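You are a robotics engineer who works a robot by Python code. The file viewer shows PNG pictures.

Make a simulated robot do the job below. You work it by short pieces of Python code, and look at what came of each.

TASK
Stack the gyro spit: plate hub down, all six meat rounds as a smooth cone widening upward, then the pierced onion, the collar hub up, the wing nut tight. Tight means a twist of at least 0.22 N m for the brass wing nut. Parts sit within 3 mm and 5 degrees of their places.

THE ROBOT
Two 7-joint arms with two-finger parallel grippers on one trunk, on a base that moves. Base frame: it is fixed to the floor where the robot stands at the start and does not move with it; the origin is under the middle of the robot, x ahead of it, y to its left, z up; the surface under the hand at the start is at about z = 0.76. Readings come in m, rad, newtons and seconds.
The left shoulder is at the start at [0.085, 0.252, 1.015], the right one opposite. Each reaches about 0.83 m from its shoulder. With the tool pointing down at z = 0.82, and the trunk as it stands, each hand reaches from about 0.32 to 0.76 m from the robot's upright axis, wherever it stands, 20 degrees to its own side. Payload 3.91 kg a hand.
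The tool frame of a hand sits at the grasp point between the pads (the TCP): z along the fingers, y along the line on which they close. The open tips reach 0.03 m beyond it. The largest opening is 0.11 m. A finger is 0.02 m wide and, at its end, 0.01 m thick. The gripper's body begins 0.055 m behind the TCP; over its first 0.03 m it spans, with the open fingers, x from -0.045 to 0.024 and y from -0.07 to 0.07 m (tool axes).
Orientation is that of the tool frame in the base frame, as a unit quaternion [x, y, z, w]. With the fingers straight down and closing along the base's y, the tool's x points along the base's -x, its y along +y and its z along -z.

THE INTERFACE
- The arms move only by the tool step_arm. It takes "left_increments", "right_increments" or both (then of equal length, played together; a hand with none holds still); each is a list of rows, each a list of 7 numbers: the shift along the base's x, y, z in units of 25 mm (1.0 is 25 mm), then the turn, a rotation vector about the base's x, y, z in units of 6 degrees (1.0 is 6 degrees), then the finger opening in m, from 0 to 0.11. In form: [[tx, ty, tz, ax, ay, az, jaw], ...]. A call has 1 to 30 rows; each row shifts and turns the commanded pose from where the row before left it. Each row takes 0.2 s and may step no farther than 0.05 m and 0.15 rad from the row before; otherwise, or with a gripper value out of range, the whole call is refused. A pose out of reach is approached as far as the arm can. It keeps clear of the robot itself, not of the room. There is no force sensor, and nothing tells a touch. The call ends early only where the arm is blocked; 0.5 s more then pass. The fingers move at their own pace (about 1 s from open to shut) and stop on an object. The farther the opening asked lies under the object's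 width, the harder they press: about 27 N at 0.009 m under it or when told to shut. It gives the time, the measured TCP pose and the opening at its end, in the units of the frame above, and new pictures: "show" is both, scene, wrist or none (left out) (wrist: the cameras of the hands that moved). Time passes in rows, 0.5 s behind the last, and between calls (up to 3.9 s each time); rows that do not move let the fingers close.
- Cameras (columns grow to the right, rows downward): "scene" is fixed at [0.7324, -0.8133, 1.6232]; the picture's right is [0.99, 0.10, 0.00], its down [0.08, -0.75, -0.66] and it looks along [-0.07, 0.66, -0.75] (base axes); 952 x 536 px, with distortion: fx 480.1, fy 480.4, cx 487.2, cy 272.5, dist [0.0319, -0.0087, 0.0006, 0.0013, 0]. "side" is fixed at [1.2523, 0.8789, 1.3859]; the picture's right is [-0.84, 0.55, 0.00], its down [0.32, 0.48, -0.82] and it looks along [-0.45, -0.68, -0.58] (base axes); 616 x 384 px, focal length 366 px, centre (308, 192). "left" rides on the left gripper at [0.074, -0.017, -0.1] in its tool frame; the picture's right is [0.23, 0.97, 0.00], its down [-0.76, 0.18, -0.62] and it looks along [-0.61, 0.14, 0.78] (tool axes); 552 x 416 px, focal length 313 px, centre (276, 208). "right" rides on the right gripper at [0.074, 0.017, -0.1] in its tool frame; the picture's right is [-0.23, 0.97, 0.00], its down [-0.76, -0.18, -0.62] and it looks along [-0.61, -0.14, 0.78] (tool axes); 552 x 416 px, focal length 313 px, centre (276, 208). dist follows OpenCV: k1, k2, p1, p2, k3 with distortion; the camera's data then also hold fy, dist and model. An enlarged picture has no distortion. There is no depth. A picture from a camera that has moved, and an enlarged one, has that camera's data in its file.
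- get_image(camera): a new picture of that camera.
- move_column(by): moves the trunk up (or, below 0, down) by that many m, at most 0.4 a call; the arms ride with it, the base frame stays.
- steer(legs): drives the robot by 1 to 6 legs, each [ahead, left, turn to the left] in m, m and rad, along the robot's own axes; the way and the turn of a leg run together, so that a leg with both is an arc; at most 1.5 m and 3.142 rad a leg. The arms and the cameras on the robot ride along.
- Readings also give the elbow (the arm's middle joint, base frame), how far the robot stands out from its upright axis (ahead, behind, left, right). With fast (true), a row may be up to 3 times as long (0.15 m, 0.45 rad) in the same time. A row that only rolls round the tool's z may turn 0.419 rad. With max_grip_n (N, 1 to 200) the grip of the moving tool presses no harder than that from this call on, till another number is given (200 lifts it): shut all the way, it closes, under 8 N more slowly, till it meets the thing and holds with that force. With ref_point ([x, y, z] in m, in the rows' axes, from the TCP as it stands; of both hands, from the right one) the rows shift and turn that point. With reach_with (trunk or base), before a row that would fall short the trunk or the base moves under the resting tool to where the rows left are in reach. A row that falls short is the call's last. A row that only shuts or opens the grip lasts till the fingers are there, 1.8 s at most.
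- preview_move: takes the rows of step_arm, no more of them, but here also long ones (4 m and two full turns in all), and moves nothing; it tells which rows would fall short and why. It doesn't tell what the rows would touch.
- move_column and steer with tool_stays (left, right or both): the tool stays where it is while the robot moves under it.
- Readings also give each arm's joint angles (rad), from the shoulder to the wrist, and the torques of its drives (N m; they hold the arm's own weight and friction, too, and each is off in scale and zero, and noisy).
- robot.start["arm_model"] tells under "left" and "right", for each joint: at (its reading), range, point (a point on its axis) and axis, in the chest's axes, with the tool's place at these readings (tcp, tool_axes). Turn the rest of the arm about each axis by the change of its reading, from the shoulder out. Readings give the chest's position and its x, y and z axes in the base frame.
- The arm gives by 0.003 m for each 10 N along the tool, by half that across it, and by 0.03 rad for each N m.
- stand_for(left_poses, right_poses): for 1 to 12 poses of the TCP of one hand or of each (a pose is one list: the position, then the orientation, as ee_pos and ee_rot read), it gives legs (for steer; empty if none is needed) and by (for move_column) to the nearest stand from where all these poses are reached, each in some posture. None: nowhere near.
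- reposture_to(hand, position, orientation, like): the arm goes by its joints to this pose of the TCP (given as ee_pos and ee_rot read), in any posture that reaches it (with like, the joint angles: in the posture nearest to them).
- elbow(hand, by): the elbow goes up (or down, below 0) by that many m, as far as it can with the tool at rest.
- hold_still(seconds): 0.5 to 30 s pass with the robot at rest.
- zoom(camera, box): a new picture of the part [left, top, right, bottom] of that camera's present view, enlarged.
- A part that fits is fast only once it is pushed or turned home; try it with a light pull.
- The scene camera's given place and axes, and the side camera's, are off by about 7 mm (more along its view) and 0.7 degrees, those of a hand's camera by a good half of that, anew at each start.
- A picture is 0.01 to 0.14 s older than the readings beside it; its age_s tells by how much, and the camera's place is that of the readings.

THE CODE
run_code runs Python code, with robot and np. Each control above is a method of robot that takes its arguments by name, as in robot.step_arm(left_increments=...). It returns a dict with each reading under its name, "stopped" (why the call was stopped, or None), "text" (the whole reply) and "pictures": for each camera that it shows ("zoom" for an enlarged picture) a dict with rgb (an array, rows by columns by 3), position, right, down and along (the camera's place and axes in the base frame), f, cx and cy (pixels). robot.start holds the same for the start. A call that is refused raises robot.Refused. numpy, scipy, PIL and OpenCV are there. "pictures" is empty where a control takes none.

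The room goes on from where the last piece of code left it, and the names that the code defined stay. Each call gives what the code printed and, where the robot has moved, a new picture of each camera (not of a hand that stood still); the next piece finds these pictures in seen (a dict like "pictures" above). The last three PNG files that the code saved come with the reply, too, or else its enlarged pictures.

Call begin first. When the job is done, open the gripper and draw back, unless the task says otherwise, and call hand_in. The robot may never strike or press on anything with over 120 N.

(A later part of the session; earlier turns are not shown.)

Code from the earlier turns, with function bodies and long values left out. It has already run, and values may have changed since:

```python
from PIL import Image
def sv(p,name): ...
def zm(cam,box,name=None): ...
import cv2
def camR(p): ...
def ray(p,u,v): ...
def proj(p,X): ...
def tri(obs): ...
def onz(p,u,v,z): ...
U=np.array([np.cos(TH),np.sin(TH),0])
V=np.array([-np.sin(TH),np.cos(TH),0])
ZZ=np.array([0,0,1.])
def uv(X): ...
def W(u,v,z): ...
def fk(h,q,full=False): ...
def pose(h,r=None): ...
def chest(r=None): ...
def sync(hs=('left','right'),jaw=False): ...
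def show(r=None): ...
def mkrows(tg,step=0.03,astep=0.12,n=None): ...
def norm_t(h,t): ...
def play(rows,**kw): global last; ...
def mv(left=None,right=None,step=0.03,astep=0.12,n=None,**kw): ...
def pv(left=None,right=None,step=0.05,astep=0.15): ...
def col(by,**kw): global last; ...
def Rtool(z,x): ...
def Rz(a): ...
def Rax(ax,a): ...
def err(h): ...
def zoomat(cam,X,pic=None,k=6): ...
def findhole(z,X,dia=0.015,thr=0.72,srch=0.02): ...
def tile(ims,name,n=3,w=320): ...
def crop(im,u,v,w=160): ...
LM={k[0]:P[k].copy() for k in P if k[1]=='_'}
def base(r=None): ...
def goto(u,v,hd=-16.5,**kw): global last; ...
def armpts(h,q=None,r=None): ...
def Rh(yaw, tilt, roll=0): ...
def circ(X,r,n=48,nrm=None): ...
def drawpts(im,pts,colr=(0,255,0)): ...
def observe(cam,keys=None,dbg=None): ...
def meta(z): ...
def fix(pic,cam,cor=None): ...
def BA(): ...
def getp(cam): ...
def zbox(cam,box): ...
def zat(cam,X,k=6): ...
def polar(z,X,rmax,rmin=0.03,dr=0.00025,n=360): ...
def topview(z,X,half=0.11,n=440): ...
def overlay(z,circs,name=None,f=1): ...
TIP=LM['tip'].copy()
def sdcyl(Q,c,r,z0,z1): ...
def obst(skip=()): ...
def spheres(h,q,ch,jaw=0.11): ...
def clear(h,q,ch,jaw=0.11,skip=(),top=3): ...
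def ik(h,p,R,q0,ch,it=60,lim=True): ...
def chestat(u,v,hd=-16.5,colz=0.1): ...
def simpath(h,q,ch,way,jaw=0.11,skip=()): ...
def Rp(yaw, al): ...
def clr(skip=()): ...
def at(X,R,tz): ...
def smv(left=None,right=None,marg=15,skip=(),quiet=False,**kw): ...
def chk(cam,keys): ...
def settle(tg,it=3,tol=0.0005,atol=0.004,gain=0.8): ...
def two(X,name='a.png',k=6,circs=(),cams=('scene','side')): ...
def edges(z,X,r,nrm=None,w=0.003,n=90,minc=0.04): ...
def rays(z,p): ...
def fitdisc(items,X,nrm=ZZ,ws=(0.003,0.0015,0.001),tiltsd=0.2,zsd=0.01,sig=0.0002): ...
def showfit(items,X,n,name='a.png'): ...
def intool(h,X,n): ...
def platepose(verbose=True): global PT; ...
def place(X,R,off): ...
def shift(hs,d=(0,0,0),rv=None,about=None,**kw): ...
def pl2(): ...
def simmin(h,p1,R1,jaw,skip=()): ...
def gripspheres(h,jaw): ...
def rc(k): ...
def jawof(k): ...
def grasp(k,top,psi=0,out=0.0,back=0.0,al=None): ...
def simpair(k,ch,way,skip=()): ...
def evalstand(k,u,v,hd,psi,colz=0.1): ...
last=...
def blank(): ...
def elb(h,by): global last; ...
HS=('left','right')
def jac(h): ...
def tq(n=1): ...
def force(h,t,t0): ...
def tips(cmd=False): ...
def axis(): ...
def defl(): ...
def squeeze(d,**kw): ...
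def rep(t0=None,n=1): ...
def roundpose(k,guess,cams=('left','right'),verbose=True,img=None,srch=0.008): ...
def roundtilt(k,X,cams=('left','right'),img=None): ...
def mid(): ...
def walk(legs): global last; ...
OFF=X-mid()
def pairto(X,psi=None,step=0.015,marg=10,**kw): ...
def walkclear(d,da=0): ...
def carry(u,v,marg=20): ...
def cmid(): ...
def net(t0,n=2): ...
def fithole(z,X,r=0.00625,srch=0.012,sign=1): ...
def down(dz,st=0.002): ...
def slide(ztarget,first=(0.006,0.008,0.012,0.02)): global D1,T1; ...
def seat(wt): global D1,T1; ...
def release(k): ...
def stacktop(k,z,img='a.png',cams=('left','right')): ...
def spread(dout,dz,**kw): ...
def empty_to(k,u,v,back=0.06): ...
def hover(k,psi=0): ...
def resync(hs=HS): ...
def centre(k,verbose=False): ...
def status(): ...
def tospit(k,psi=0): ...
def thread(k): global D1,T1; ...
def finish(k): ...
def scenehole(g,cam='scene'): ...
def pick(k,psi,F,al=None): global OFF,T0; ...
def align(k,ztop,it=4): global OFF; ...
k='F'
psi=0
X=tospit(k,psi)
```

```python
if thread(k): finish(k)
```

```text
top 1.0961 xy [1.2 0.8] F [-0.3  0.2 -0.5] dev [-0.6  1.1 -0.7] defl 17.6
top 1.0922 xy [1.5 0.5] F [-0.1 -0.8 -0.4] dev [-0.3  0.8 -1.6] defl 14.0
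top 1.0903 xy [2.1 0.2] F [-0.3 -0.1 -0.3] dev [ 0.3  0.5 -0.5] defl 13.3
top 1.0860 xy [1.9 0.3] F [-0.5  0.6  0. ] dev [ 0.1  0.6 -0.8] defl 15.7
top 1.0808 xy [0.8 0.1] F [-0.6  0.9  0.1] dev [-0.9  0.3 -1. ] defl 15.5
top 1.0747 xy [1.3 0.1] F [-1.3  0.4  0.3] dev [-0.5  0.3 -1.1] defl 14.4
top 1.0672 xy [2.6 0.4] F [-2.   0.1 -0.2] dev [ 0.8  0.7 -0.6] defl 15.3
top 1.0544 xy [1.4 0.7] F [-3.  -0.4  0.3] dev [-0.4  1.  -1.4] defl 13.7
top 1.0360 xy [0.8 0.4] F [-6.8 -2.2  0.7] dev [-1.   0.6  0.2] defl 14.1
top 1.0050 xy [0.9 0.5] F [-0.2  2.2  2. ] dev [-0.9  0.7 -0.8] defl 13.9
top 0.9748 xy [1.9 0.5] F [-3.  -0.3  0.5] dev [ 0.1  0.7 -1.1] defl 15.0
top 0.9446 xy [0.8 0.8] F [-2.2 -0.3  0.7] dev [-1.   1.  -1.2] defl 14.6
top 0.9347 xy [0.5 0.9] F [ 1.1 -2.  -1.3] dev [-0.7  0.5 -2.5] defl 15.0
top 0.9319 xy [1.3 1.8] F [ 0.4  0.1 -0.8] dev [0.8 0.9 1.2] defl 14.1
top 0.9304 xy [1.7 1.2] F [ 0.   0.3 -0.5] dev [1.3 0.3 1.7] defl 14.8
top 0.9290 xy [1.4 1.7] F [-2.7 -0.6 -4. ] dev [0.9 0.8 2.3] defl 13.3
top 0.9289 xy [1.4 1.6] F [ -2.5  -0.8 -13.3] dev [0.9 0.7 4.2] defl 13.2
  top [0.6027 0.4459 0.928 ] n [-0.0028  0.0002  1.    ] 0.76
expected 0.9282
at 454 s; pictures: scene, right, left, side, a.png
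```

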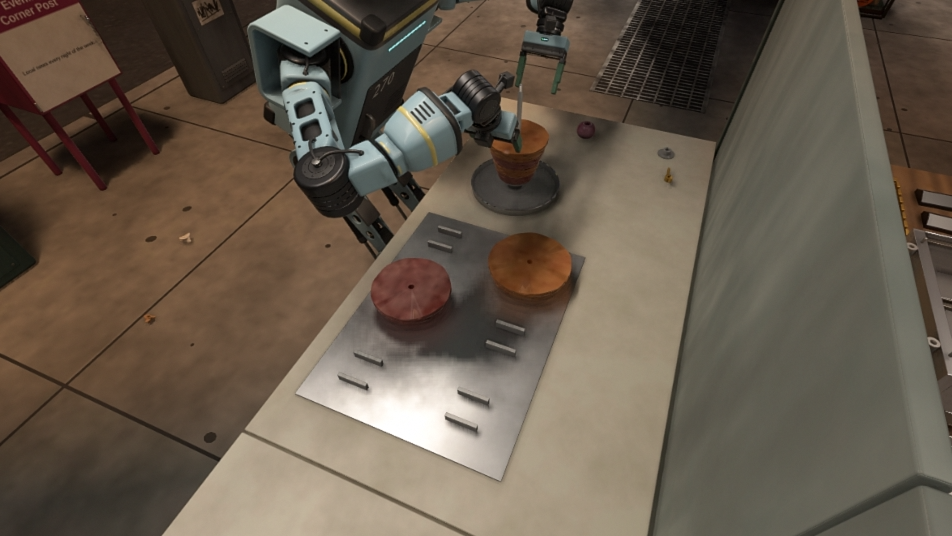

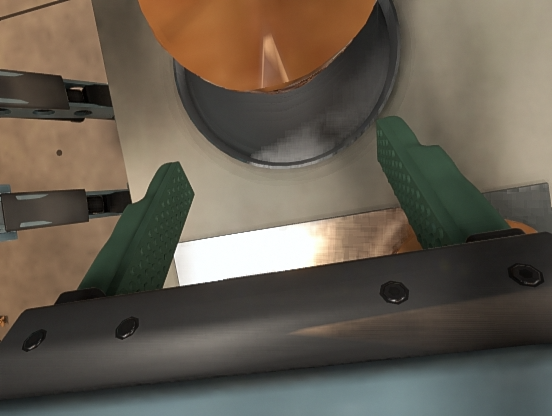

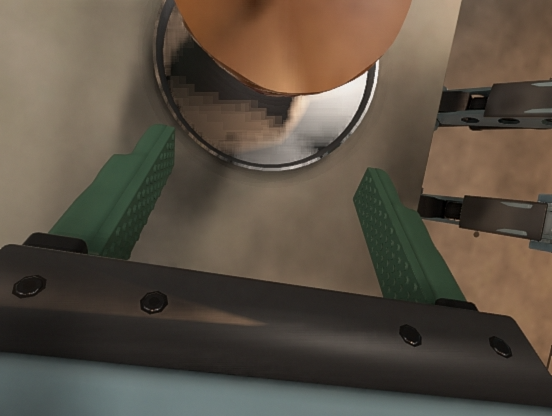

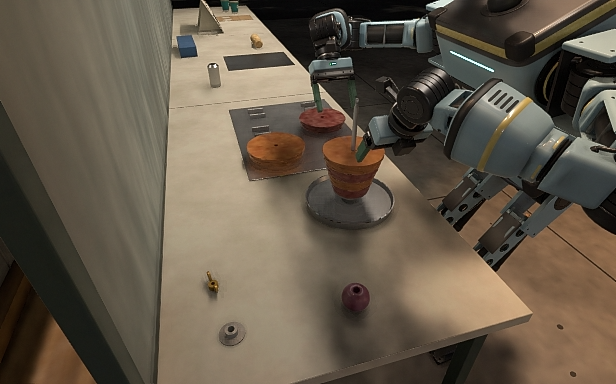

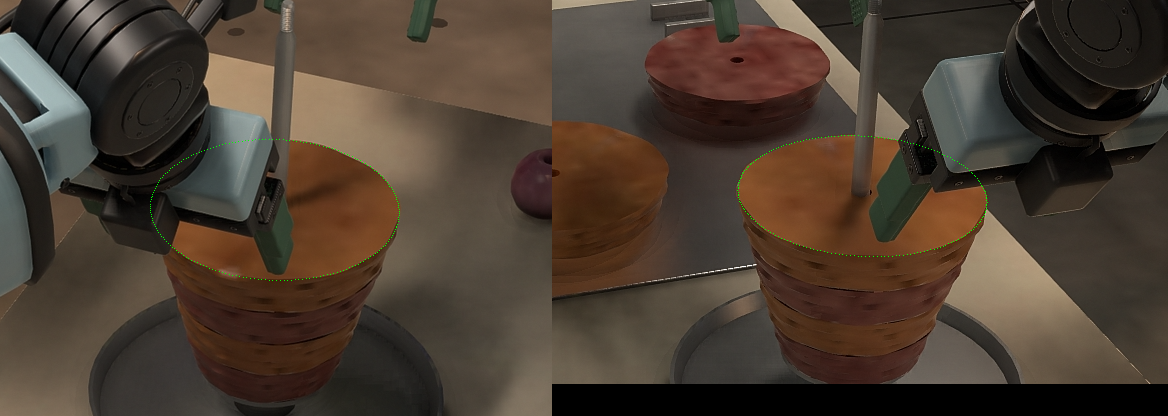

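```python
k='C';psi=0
empty_to(k,0.05,-0.05,0.05)
smv(**grasp(k,W(0.52,-0.03,1.0),psi,out=0.016,back=0.03),skip=(k,),step=0.03,quiet=True)
resync();X=hover(k,psi)
if X is None or np.linalg.norm(X-LM[k])<0.004: pick(k,psi,20)
```

```text
walk clearance (109, 'spit', 'finger')
base uv [0.0513 0.4508] -1.72 None t 457.1
 walk clearance (51, 'spit', 'finger')
base uv [ 0.0513 -0.0449] -1.32 None t 462.3
left [0.5267 0.1077 0.9195] [-1.9  1.5 -0.5] [2.7 0.7 3.3] [1.721, 0.958, -1.342, 1.948, -1.395, 1.103, -0.66] [(109, 'B', 'finger'), (123, 'sF', 'fore'), (130, 'spit', 'fore')]
right [ 0.5302 -0.1421  0.9192] [ 1.4  0.3 -0.8] [-0.9  2.2 -1.5] [1.674, 0.73, -1.272, 1.878, -1.515, 1.161, -0.545] [(133, 'table', 'finger'), (204, 'table', 'elbow'), (235, 'B', 'finger')]
  hole [ 0.5304 -0.0176  0.812 ] [0.6, 0.6]
  moved [1.4846 0.3417 0.0068]
left [0.5297 0.0845 0.8138] [ 0.5 -1.3 -0.6] [1.6 2.2 3. ] [1.541, 0.857, -1.417, 1.822, -1.545, 0.944, -0.733] [(27, 'table', 'finger'), (58, 'B', 'body'), (83, 'sF', 'fore')]
right [ 0.5291 -0.1198  0.8141] [ 0.7  1.7 -0.3] [-0.9  2.2 -1.5] [1.517, 0.646, -1.374, 1.754, -1.658, 1.0, -0.623] [(27, 'table', 'finger'), (152, 'table', 'wrist'), (200, 'B', 'finger')]
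span 143.6 defl -0.4 dz 1.7 du -0.2 gaps 96.5 97.2 z 794.3 FL [-0.1  0.1  0. ] FR [ 0.1 -0.3  0.1]
span 132.5 defl 20.4 dz 1.5 du 0.4 gaps 97.4 98.1 z 793.6 FL [ -0.8 -23.   -1.2] FR [ 4.5 21.9 -2.7]
  model span 134.1
  rim off [ 0.741   0.0467 17.7698] scene hole off [-0.7353 -0.1312 18.3902]
span 131.5 defl 19.5 dz 2.6 du 1.8 gaps 97.5 98.1 z 799.3 FL [ -1.9 -21.3   2.3] FR [ 3.1 20.4  4.7]
  rim off [ 0.7978  0.1474 17.4697] scene hole off [-0.1903 -0.305  18.3902]
  rim [ 0.5301 -0.0174  0.8181] n [-0.0507  0.0312  0.9982] 0.77
at 481 s; pictures: scene, right, left, side, a.png
```

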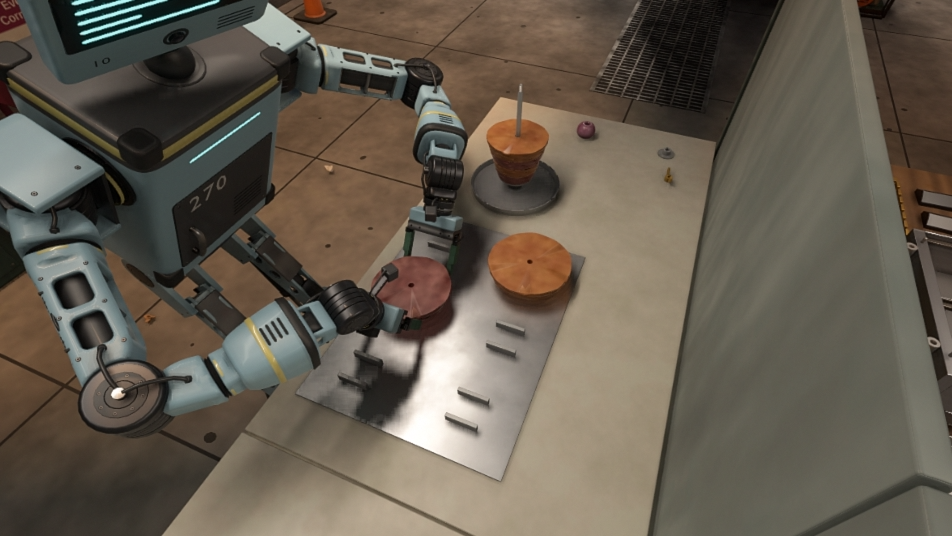

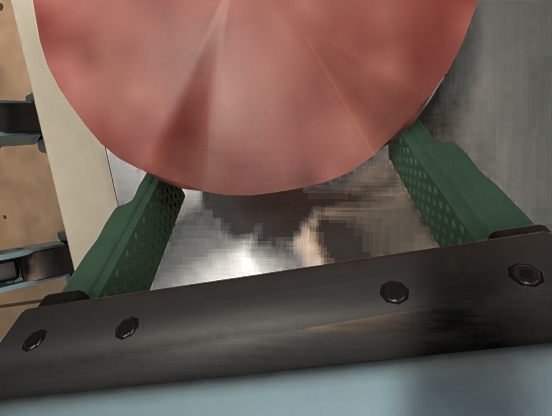

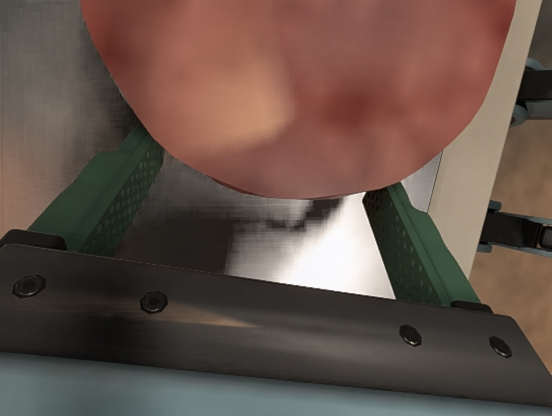

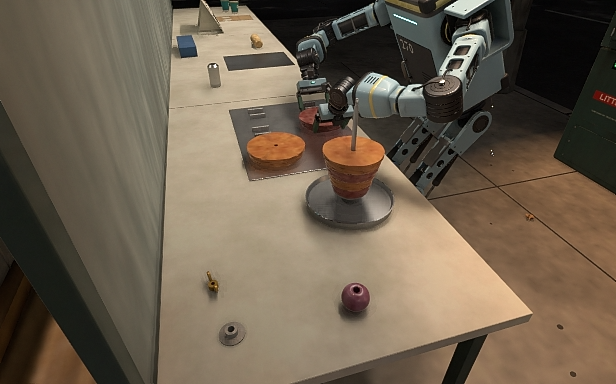

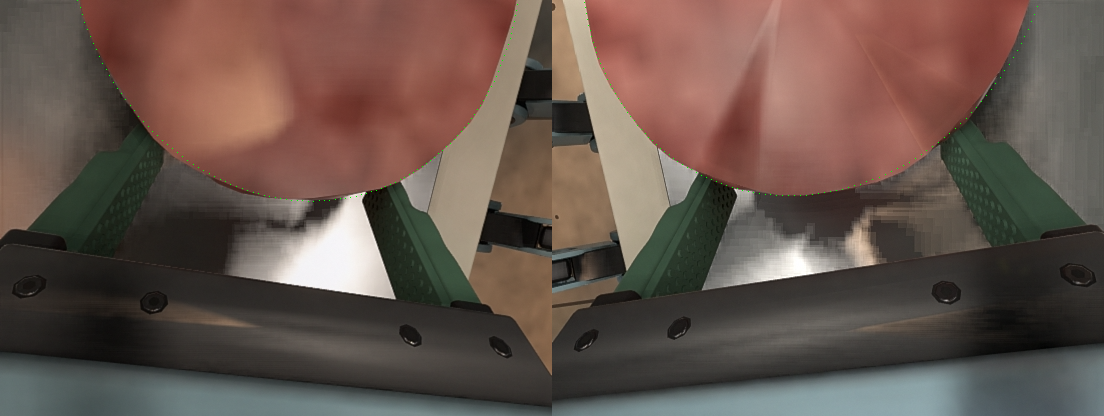

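```python
AIM=TIP+W(0.0012,0.0008,0)
X=tospit(k,psi)
```

```text
span 131.2 defl 19.2 dz 2.2 du 1.4 gaps 97.5 98.1 z 849.7
span 130.0 defl 17.9 dz 2.6 du 3.0 gaps 97.6 98.2 z 962.2
span 130.8 defl 18.8 dz 0.8 du 2.2 gaps 97.6 98.2 z 1108.5
  rimc [ 0.5062 -0.0457  1.1252] [-0.0003  0.0396  0.9992] 0.77
  off [ 0.4953 -0.0315 16.6889] q [2.101, 0.749, -1.169, 1.92, -1.194, 1.415, -0.291] [2.028, 0.649, -1.086, 1.868, -1.236, 1.482, -0.307]
 walk clearance (45, 'spit', 'finger')
base uv [0.056  0.4452] -1.03 None t 504.4
span 130.8 defl 18.8 dz 1.9 du 1.0 gaps 97.8 98.2 z 1109.0
  rimc [0.5148 0.4508 1.1266] [-0.0008  0.0221  0.9998] 0.75
  off [ 1.3316  0.4758 17.6467] q [2.1, 0.749, -1.169, 1.92, -1.192, 1.415, -0.293] [2.028, 0.651, -1.086, 1.869, -1.236, 1.48, -0.305]
 walk clearance (71, 'spit', 'finger')
base uv [0.147  0.4441] -1.09 None t 508.1
span 129.7 defl 17.6 dz 1.7 du 0.1 gaps 97.8 98.2 z 1109.1
  to go [  1.9   0.  -25.5] off [ 1.  -0.3 17.7]
  to go [-1.3  1.2 -0.6] off [ 1.2  0.1 17.8]
  to go [-0.1 -0.7 -0.3] off [ 1.3  0.3 17.7]
  rimc [0.6045 0.4482 1.1016] [-0.028   0.0395  0.9988] 0.68
  rim [0.6041 0.4459 1.1021] n [-0.0046  0.0034  1.    ] 0.6
span 132.3 defl 20.3 dz 2.6 du 2.1 gaps 97.8 98.5 z 1083.8
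at 510 s; pictures: scene, right, left, side, a.png
```

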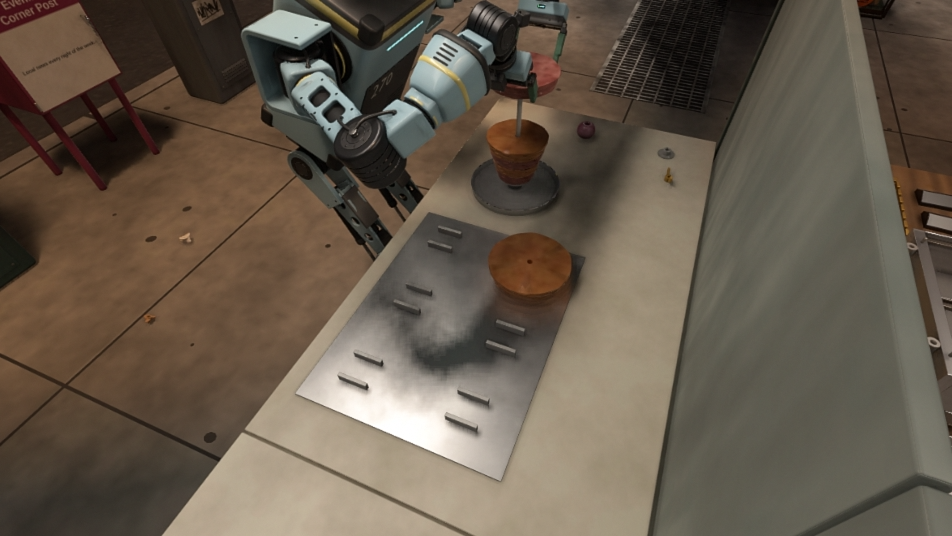

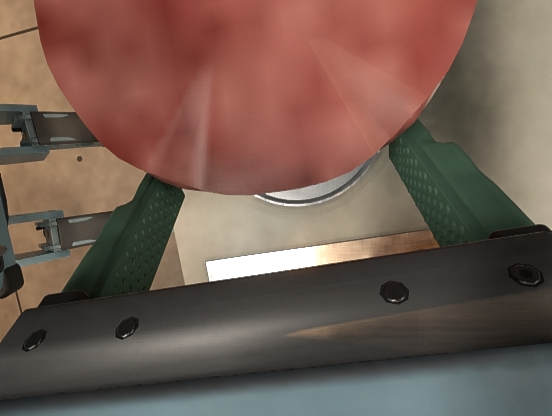

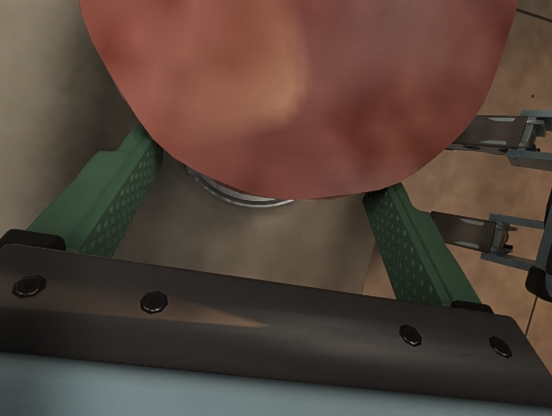

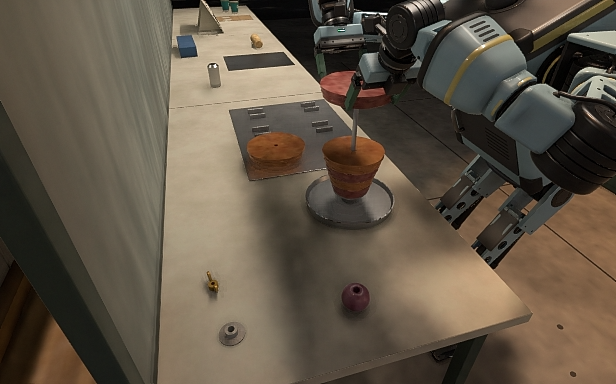

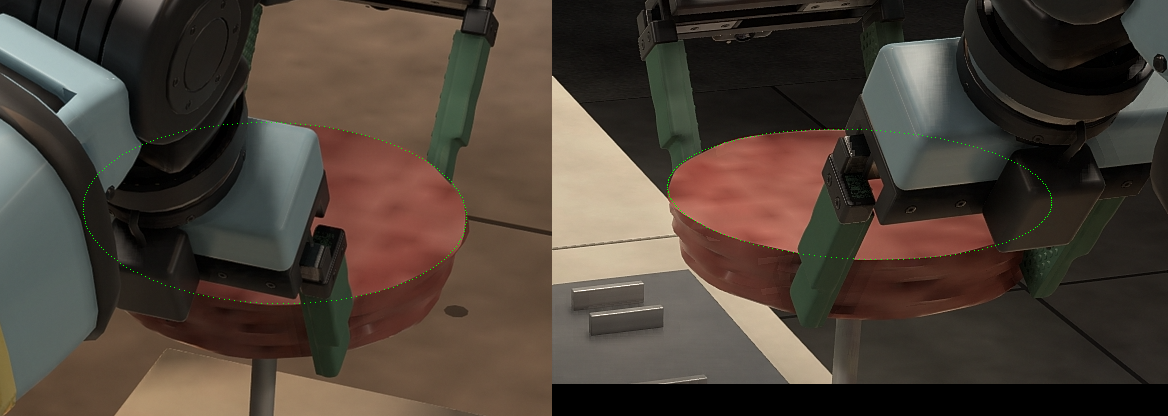

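```python
if thread(k): finish(k)
```

```text
top 1.0952 xy [3.1 1.4] F [-0.5  0.2 -0.8] dev [ 1.8  0.  -0.5] defl 19.5
top 1.0918 xy [2.  0.6] F [-1.   0.  -0.6] dev [ 0.7 -0.8 -0.9] defl 17.4
top 1.0891 xy [2.1 0.7] F [-0.6 -0.4 -0.7] dev [ 0.8 -0.7 -0.6] defl 17.7
top 1.0851 xy [2.1 1.6] F [-1.3  0.7 -0.4] dev [ 0.8  0.1 -0.5] defl 18.5
top 1.0799 xy [1.9 0.5] F [-1.6 -0.2 -0.4] dev [ 0.6 -0.9 -0.8] defl 18.1
top 1.0740 xy [1.3 1.9] F [-2.1 -0.2 -0.2] dev [ 0.   0.4 -0.7] defl 18.9
top 1.0654 xy [1.2 1.3] F [-2.8 -0.5  0.3] dev [-0.  -0.1 -1.3] defl 17.9
top 1.0536 xy [1.3 1.2] F [-3.8 -0.   1. ] dev [ 0.  -0.2 -1. ] defl 18.4
top 1.0332 xy [1.3 1.2] F [-4.9 -0.3  0.9] dev [ 0.  -0.3 -1.5] defl 18.8
top 1.0039 xy [2.2 1.2] F [-2.7 -0.6  0.7] dev [ 0.9 -0.2 -0.7] defl 17.7
top 0.9738 xy [2.  1.8] F [-3.1  0.6  1.2] dev [ 0.7  0.3 -0.9] defl 18.5
top 0.9656 xy [2.5 1.1] F [-0.9 -0.1 -0.5] dev [ 1.2 -0.3 -1.5] defl 17.1
top 0.9621 xy [2.4 0.2] F [ 0.2 -0.5 -0.2] dev [-0.1 -0.9  0.5] defl 18.2
top 0.9601 xy [1.3 1.4] F [-0.6 -0.1 -0.1] dev [-1.2  0.3  0.6] defl 19.6
top 0.9580 xy [1.2 1.5] F [-0.5 -1.8 -1. ] dev [-1.2  0.4  0.4] defl 19.6
top 0.9573 xy [1.5 1.4] F [-1.2 -0.5 -5.5] dev [-1.   0.3  1.7] defl 19.1
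top 0.9572 xy [1.4 1.4] F [ -1.1  -0.3 -12.6] dev [-1.1  0.3  3.7] defl 19.0
  top [0.6027 0.4459 0.9579] n [-0.0037 -0.0009  1.    ] 0.71
expected 0.9582
at 537 s; pictures: scene, right, left, side, a.png
```

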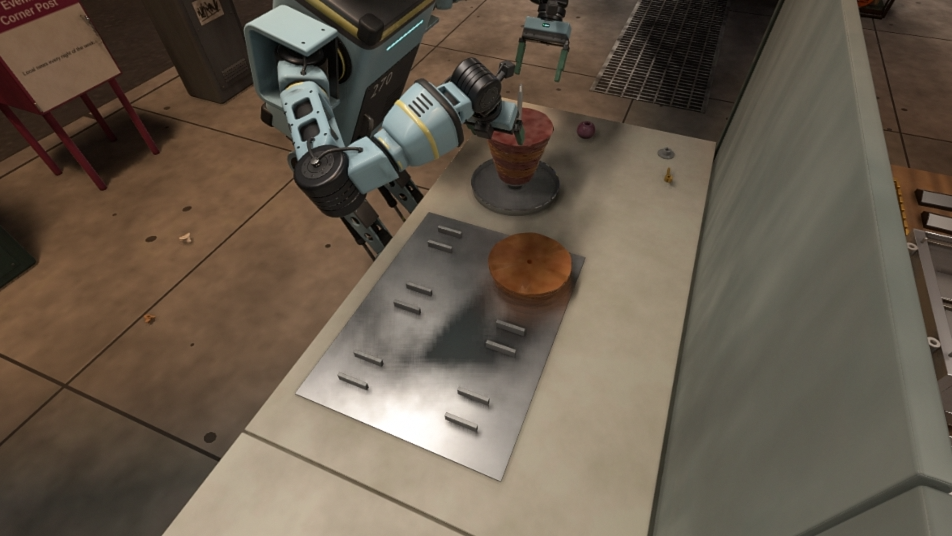

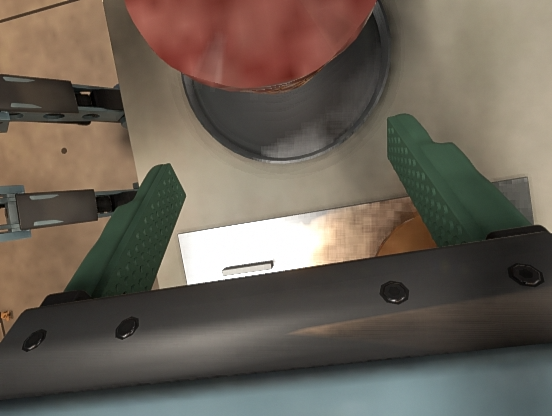

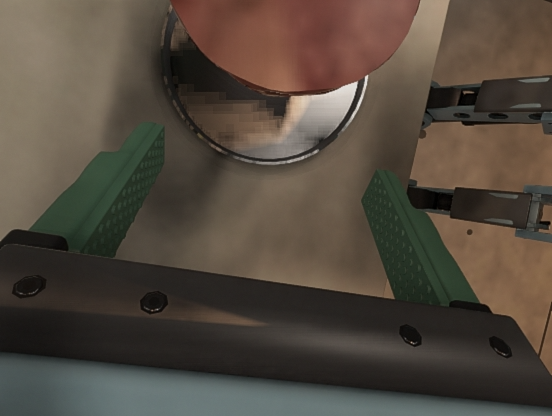

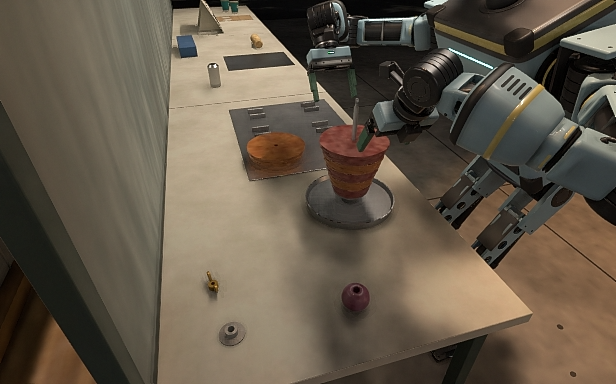

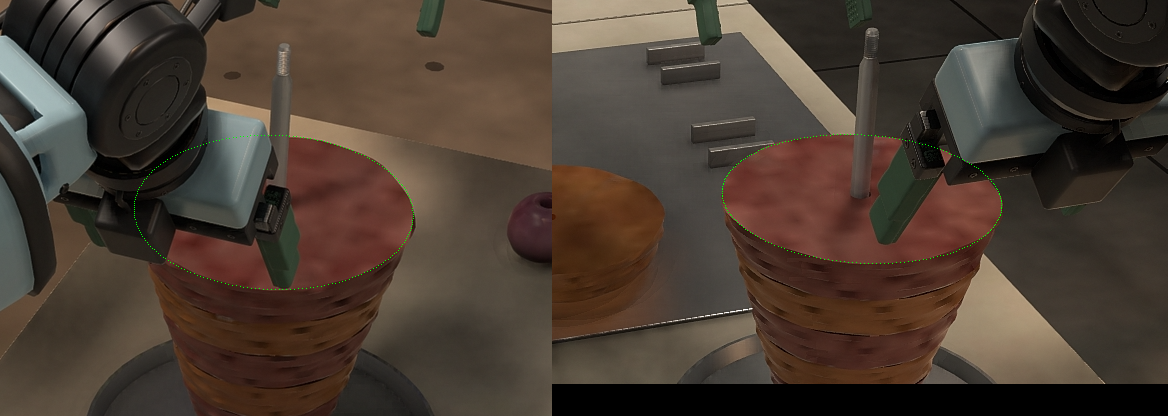

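```python
k='B'
smv(**grasp(k,np.r_[TIP[:2],1.125],out=0.04),quiet=True)
carry(0.05,0.444);carry(0.05,-0.12)
b,a=base()
def body(X): return Rz(-np.degrees(a))@(X-b)
zs=zbox('side',[340,20,500,200]);zc=zbox('scene',[60,130,400,420])
def grid(z,name,yb):
    im=z['rgb'].copy()
    for x in np.arange(-0.2,0.31,0.1):
        for zz in np.arange(0.3,1.11,0.1):
            p=proj(z,b+Rz(np.degrees(a))@np.array([x,yb,zz]))
            cv2.circle(im,(int(p[0]),int(p[1])),2,(0,255,0),-1);cv2.putText(im,'%d,%d'%(round(x*10),round(zz*10)),(int(p[0])+2,int(p[1])),0,0.35,(255,255,0))
    Image.fromarray(im).save(name)
grid(zs,'a.png',0.15);grid(zc,'b.png',-0.15)
```

```text
walk clearance (115, 'spit', 'finger')
base uv [0.0536 0.4408] -0.92 None t 540.0
 walk clearance (46, 'spit', 'finger')
base uv [ 0.0485 -0.1223] -0.86 None t 545.8
at 546 s; pictures: scene, right, left, side, a.png, b.png
```

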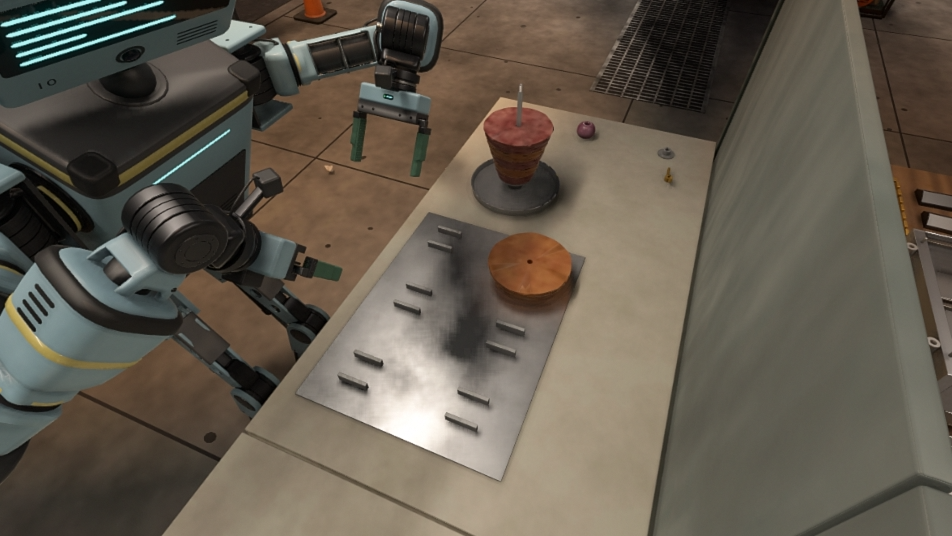

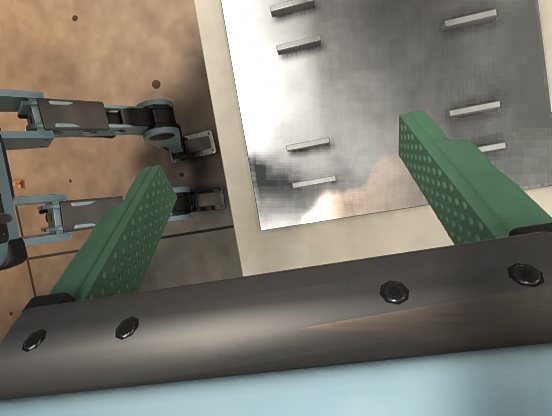

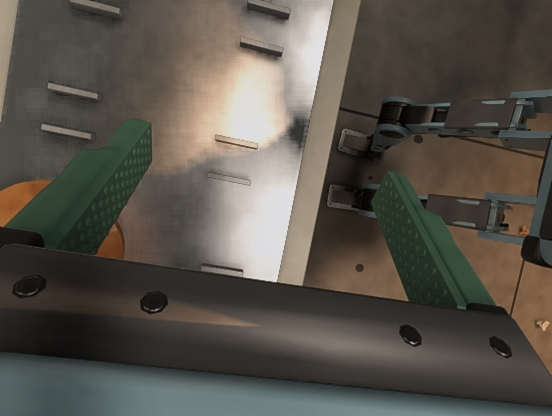

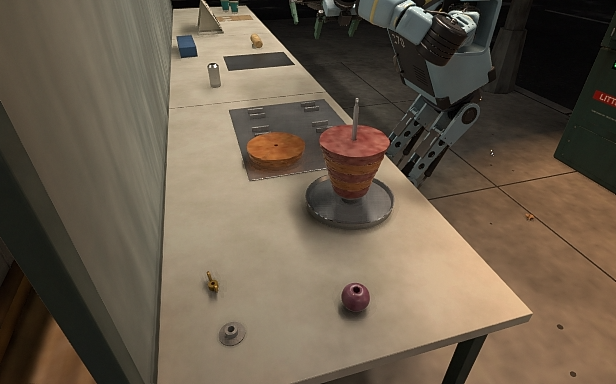

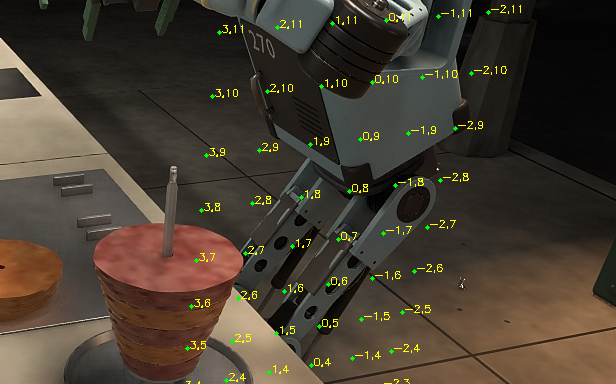

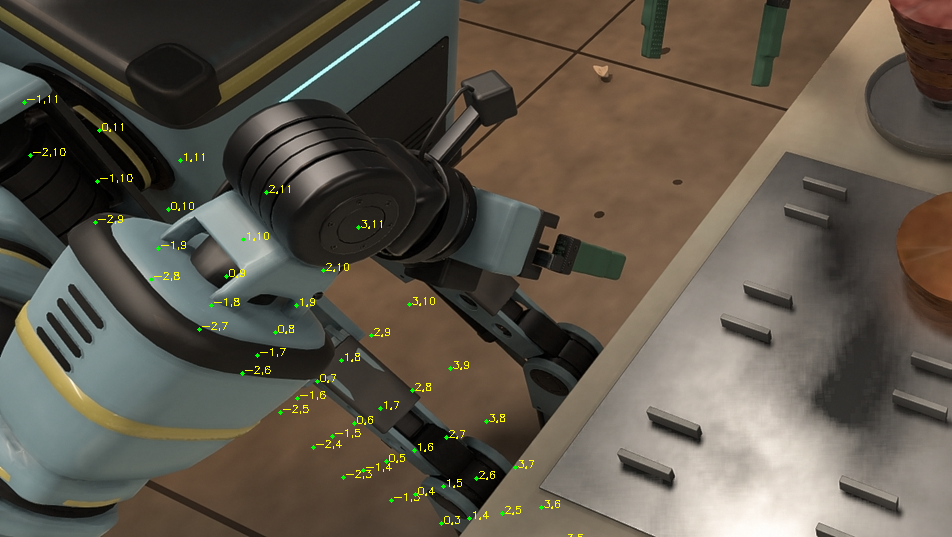

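```python
for AL,u,v,hd,psi in[(26,0.2,-0.15,42,55),(26,0.21,-0.17,42,55),(28,0.21,-0.15,45,60),(26,0.21,-0.13,45,58)]:
    print(AL,u,v,hd,psi);ch=chestat(u,v,hd-16.5,0.122);g0=W(u,v,1.125)+Rz(hd)@U*0.455
    for h in HS:
        way=[grasp(k,g0,hd,out=0.02),grasp(k,LM[k]+ZZ*0.1,psi,out=0.016,back=0.02),grasp(k,LM[k],psi,out=0.012)]
        simpath(h,np.array(last[h+'_joint angles']),ch,[w[h][:2] for w in way],0.106,(k,))
AL=35
```

```text
26 0.2 -0.15 42 55
   left [0.462 0.24  1.132] err 0.0 [ 2.18  0.72 -1.2   1.87 -1.18  1.54 -0.33] [(170, 'sC', 'finger'), (181, 'spit', 'finger'), (199, 'sF', 'finger'), (229, 'sE', 'finger')]
   left [0.647 0.219 0.937] err 0.0 [ 1.92  0.27 -1.45  1.37 -1.59  1.19 -0.28] [(51, 'sC', 'body'), (73, 'sF', 'body'), (91, 'sC', 'finger'), (99, 'sE', 'body')]
   left [0.658 0.212 0.819] err 0.0 [ 1.75  0.2  -1.53  1.22 -1.68  1.02 -0.37] [(30, 'table', 'finger'), (45, 'sC', 'body'), (45, 'sC', 'wrist'), (55, 'sF', 'body')]
   right [0.615 0.069 1.132] err 0.0 [ 2.1   0.7  -1.1   1.87 -1.22  1.6  -0.3 ] [(260, 'wall', 'elbow'), (277, 'sC', 'finger'), (300, 'sF', 'finger'), (302, 'table', 'elbow')]
   right [0.843 0.082 0.937] err 0.0 [ 1.85  0.59 -1.22  0.97 -1.39  1.61 -1.42] [(124, 'wall', 'wrist'), (148, 'table', 'finger'), (151, 'wall', 'body'), (242, 'table', 'elbow')]
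   right [0.832 0.089 0.819] err 0.0 [ 1.68  0.52 -1.25  0.87 -1.44  1.44 -1.54] [(30, 'table', 'finger'), (127, 'wall', 'wrist'), (154, 'wall', 'body'), (172, 'table', 'wrist')]
26 0.21 -0.17 42 55
   left [0.472 0.22  1.132] err 0.0 [ 2.18  0.72 -1.2   1.87 -1.18  1.54 -0.33] [(177, 'sC', 'finger'), (191, 'spit', 'finger'), (206, 'sF', 'finger'), (235, 'sE', 'finger')]
   left [0.647 0.219 0.937] err 0.0 [ 1.92  0.32 -1.44  1.38 -1.57  1.2  -0.32] [(51, 'sC', 'body'), (73, 'sF', 'body'), (99, 'sE', 'body'), (102, 'sC', 'finger')]
   left [0.658 0.212 0.819] err 0.0 [ 1.75  0.25 -1.52  1.23 -1.67  1.03 -0.41] [(30, 'table', 'finger'), (45, 'sC', 'body'), (45, 'sC', 'wrist'), (55, 'sF', 'body')]
   right [0.625 0.049 1.132] err 0.0 [ 2.1   0.7  -1.1   1.87 -1.22  1.6  -0.3 ] [(250, 'wall', 'elbow'), (296, 'sC', 'finger'), (302, 'table', 'elbow'), (318, 'sF', 'finger')]
   right [0.843 0.082 0.937] err 0.1 [ 1.86  0.54 -1.22  0.95 -1.4   1.6  -1.4 ] [(124, 'wall', 'wrist'), (148, 'table', 'finger'), (151, 'wall', 'body'), (243, 'table', 'elbow')]
   right [0.832 0.089 0.819] err 0.0 [ 1.69  0.47 -1.26  0.83 -1.45  1.43 -1.52] [(30, 'table', 'finger'), (127, 'wall', 'wrist'), (154, 'wall', 'body'), (172, 'table', 'wrist')]
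28 0.21 -0.15 45 60
   left [0.45  0.253 1.131] err 0.0 [ 2.16  0.74 -1.19  1.88 -1.17  1.51 -0.34] [(167, 'sC', 'finger'), (179, 'spit', 'finger'), (196, 'sF', 'finger'), (226, 'sE', 'finger')]
   left [0.64  0.211 0.936] err 0.0 [ 1.92  0.26 -1.47  1.45 -1.64  1.14 -0.14] [(56, 'sC', 'body'), (76, 'sF', 'body'), (81, 'sC', 'finger'), (101, 'sE', 'body')]
   left [0.652 0.204 0.818] err 0.0 [ 1.74  0.19 -1.56  1.29 -1.74  0.97 -0.23] [(30, 'table', 'finger'), (52, 'sC', 'body'), (55, 'sC', 'wrist'), (62, 'sF', 'body')]
   right [0.613 0.09  1.131] err 0.0 [ 2.09  0.71 -1.09  1.88 -1.22  1.58 -0.31] [(244, 'wall', 'elbow'), (257, 'sC', 'finger'), (281, 'sF', 'finger'), (297, 'spit', 'finger')]
   right [0.849 0.09  0.936] err 0.0 [ 1.83  0.64 -1.19  0.98 -1.36  1.64 -1.5 ] [(108, 'wall', 'wrist'), (144, 'wall', 'body'), (148, 'table', 'finger'), (239, 'table', 'elbow')]
   right [0.838 0.097 0.818] err 0.0 [ 1.66  0.58 -1.23  0.88 -1.41  1.47 -1.62] [(30, 'table', 'finger'), (111, 'wall', 'wrist'), (147, 'wall', 'body'), (168, 'table', 'wrist')]
26 0.21 -0.13 45 58
   left [0.451 0.273 1.132] err 0.0 [ 2.18  0.72 -1.2   1.87 -1.18  1.54 -0.33] [(159, 'sC', 'finger'), (164, 'spit', 'finger'), (189, 'sF', 'finger'), (219, 'sE', 'finger')]
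   left [0.644 0.214 0.937] err 0.0 [ 1.93  0.22 -1.48  1.43 -1.63  1.17 -0.15] [(55, 'sC', 'body'), (76, 'sC', 'finger'), (76, 'sF', 'body'), (95, 'sF', 'finger')]
   left [0.655 0.207 0.819] err 0.0 [ 1.76  0.15 -1.57  1.28 -1.74  1.   -0.23] [(30, 'table', 'finger'), (50, 'sC', 'body'), (53, 'sC', 'wrist'), (60, 'sF', 'body')]
   right [0.613 0.111 1.132] err 0.0 [ 2.1   0.7  -1.1   1.87 -1.22  1.6  -0.3 ] [(241, 'sC', 'finger'), (245, 'wall', 'elbow'), (266, 'sF', 'finger'), (278, 'spit', 'finger')]
   right [0.846 0.087 0.937] err 0.0 [ 1.81  0.74 -1.2   1.14 -1.37  1.62 -1.41] [(118, 'wall', 'wrist'), (148, 'table', 'finger'), (149, 'wall', 'body'), (233, 'sC', 'finger')]
   right [0.835 0.094 0.819] err 0.0 [ 1.64  0.68 -1.24  1.05 -1.42  1.43 -1.52] [(30, 'table', 'finger'), (121, 'wall', 'wrist'), (151, 'wall', 'body'), (172, 'table', 'wrist')]
at 546 s; pictures: none, as the robot has not moved
```

```python
def turn(hd,marg=20):
    b,a=base();da=hd-16.5-np.degrees(a);w=walkclear(np.zeros(3),da);print(' turn clearance',w)
    if w[0]<marg: raise RuntimeError('turn too close')
    walk([[0,0,np.radians(da)]])
AL=28;psi=60
smv(**grasp(k,W(0.5,-0.12,1.125),0,out=0.02),quiet=True)
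turn(45);carry(0.14,-0.15);carry(0.208,-0.15);clr()
smv(**grasp(k,W(0.66,0.13,1.02),52,out=0.016,back=0.02),skip=(k,),step=0.02,astep=0.05)
resync()
smv(**grasp(k,LM[k]+ZZ*0.09,psi,out=0.016,back=0.02),skip=(k,),step=0.015,astep=0.05,marg=25)
print(uv(scenehole(LM[k])-LM[k])*1000 if scenehole(LM[k]) is not None else None)
two(W(0.62,0.3,0.95),'a.png',3)
```

```text
turn clearance (183, 'spit', 'elbow')
base uv [ 0.0488 -0.1213] 45.55 None t 549.1
 walk clearance (208, 'sC', 'finger')
base uv [ 0.1388 -0.1504] 46.06 None t 550.8
 walk clearance (175, 'sC', 'finger')
base uv [ 0.2053 -0.1527] 45.72 None t 551.8
  clear left [(172, 'sC', 'finger'), (181, 'spit', 'finger'), (201, 'sF', 'finger')]
  clear right [(242, 'wall', 'elbow'), (248, 'sC', 'finger'), (273, 'sF', 'finger')]
left [0.5634 0.2041 1.0435] [-1.5  0.2 -0.4] [ 3.7 -2.1 -2.8] [2.07, 0.426, -1.34, 1.716, -1.445, 1.323, -0.166] [(122, 'sC', 'finger'), (145, 'sF', 'finger'), (148, 'spit', 'body')]
right [0.7554 0.0568 1.042 ] [ 0.6  1.  -1.9] [ 1.2 -3.2  0.1] [1.895, 0.883, -1.093, 1.611, -1.26, 1.642, -0.908] [(211, 'wall', 'wrist'), (238, 'wall', 'body'), (253, 'table', 'finger')]
left [0.642  0.2107 0.925 ] [ 1.5 -0.6 -1. ] [-2.6  1.4 -1.1] [1.911, 0.244, -1.477, 1.431, -1.635, 1.126, -0.161] [(52, 'sC', 'body'), (69, 'sF', 'body'), (92, 'sE', 'body')]
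right [0.8495 0.09   0.9261] [-0.  -0.2  0.1] [-0.5 -1.2  4.9] [1.813, 0.663, -1.183, 1.005, -1.367, 1.639, -1.494] [(109, 'wall', 'wrist'), (137, 'table', 'finger'), (145, 'wall', 'body')]
None
at 559 s; pictures: scene, right, left, side, a.png
```

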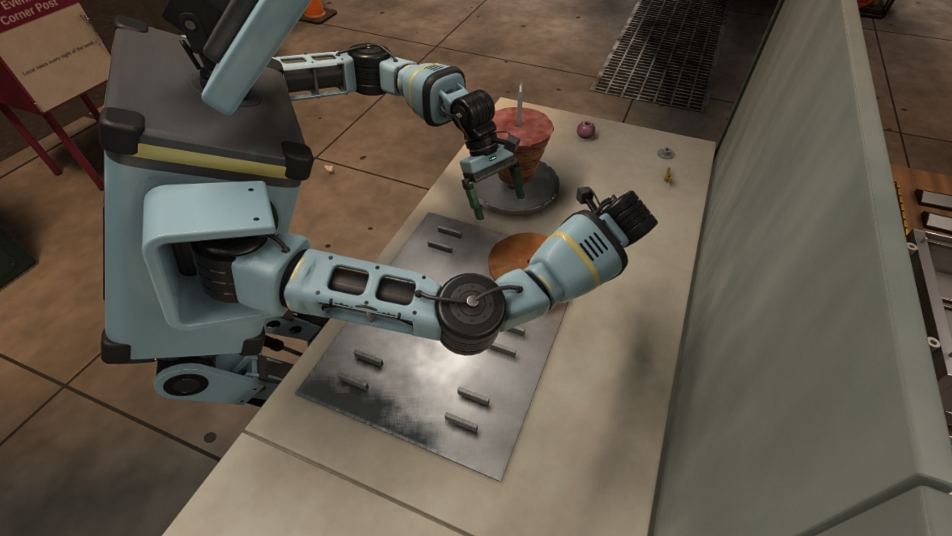

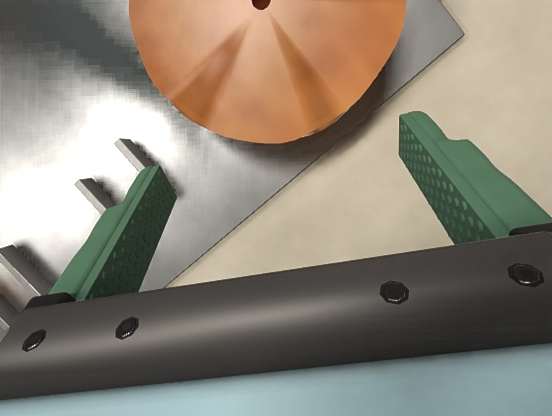

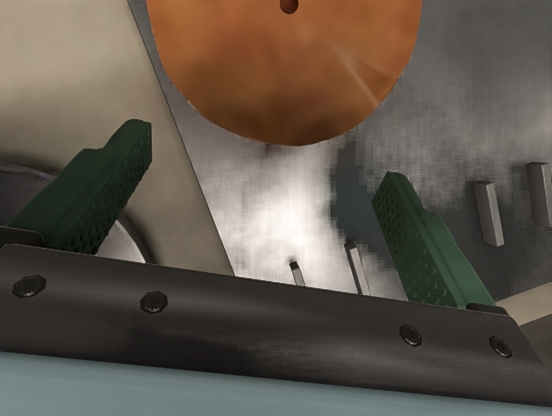

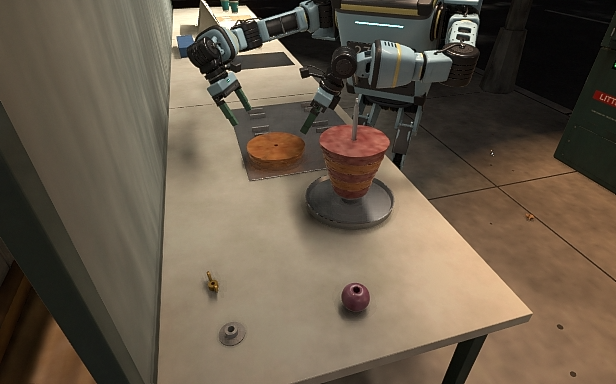

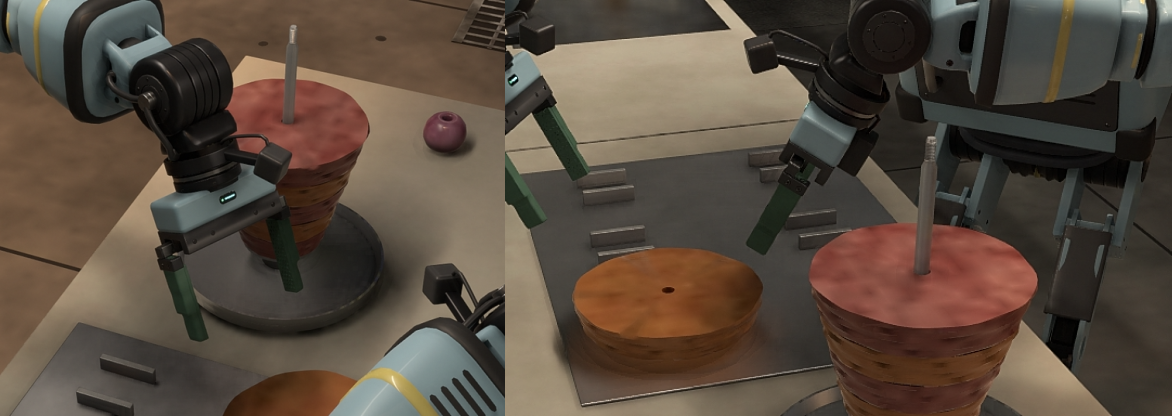

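```python
pick(k,psi,22);clr((k,))
S=scenehole(mid()+OFF+ZZ*0.001,'side');print(None if S is None else uv(S-mid())*1000)
two(mid(),'b.png',4)
```

```text
left [0.6525 0.2033 0.8169] [ 0.3 -1.  -0.4] [-2.6  1.4 -1.1] [1.747, 0.173, -1.55, 1.283, -1.737, 0.976, -0.239] [(28, 'table', 'finger'), (54, 'sC', 'wrist'), (70, 'sF', 'body')]
right [0.837  0.0982 0.8174] [-0.5  1.5  0.1] [ 1.  -1.3  1.9] [1.653, 0.602, -1.21, 0.922, -1.415, 1.473, -1.599] [(28, 'table', 'finger'), (121, 'wall', 'wrist'), (157, 'wall', 'body')]
span 154.8 defl -1.8 dz -1.0 du -0.6 gaps 107.3 107.0 z 794.0 FL [-0.2  0.1  0.1] FR [0.  0.  0.3]
span 143.5 defl 18.9 dz -1.6 du 0.3 gaps 108.8 108.1 z 794.2 FL [25.3 -9.8 -4.5] FR [-20.2   7.3   1.6]
  model span 146.6
  rim off [-0.7583  0.7834 16.4785] scene hole off [-2.0291  0.4475 17.8283]
span 142.8 defl 18.3 dz -5.6 du 0.1 gaps 108.8 108.4 z 799.2 FL [22.9 -7.7  3.9] FR [-20.7   6.9   4. ]
  rim off [-0.0627  0.372  16.8079] scene hole off [-1.2995 -0.0792 17.8283]
  rim [0.7455 0.1511 0.8157] n [-0.002   0.015   0.9999] 0.7
  clear left [(30, 'table', 'finger'), (61, 'sC', 'wrist'), (78, 'sF', 'body')]
  clear right [(35, 'table', 'finger'), (136, 'wall', 'wrist'), (168, 'wall', 'body')]
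[-1.5117 -0.0928 17.6432]
at 572 s; pictures: scene, right, left, side, a.png, b.png
```

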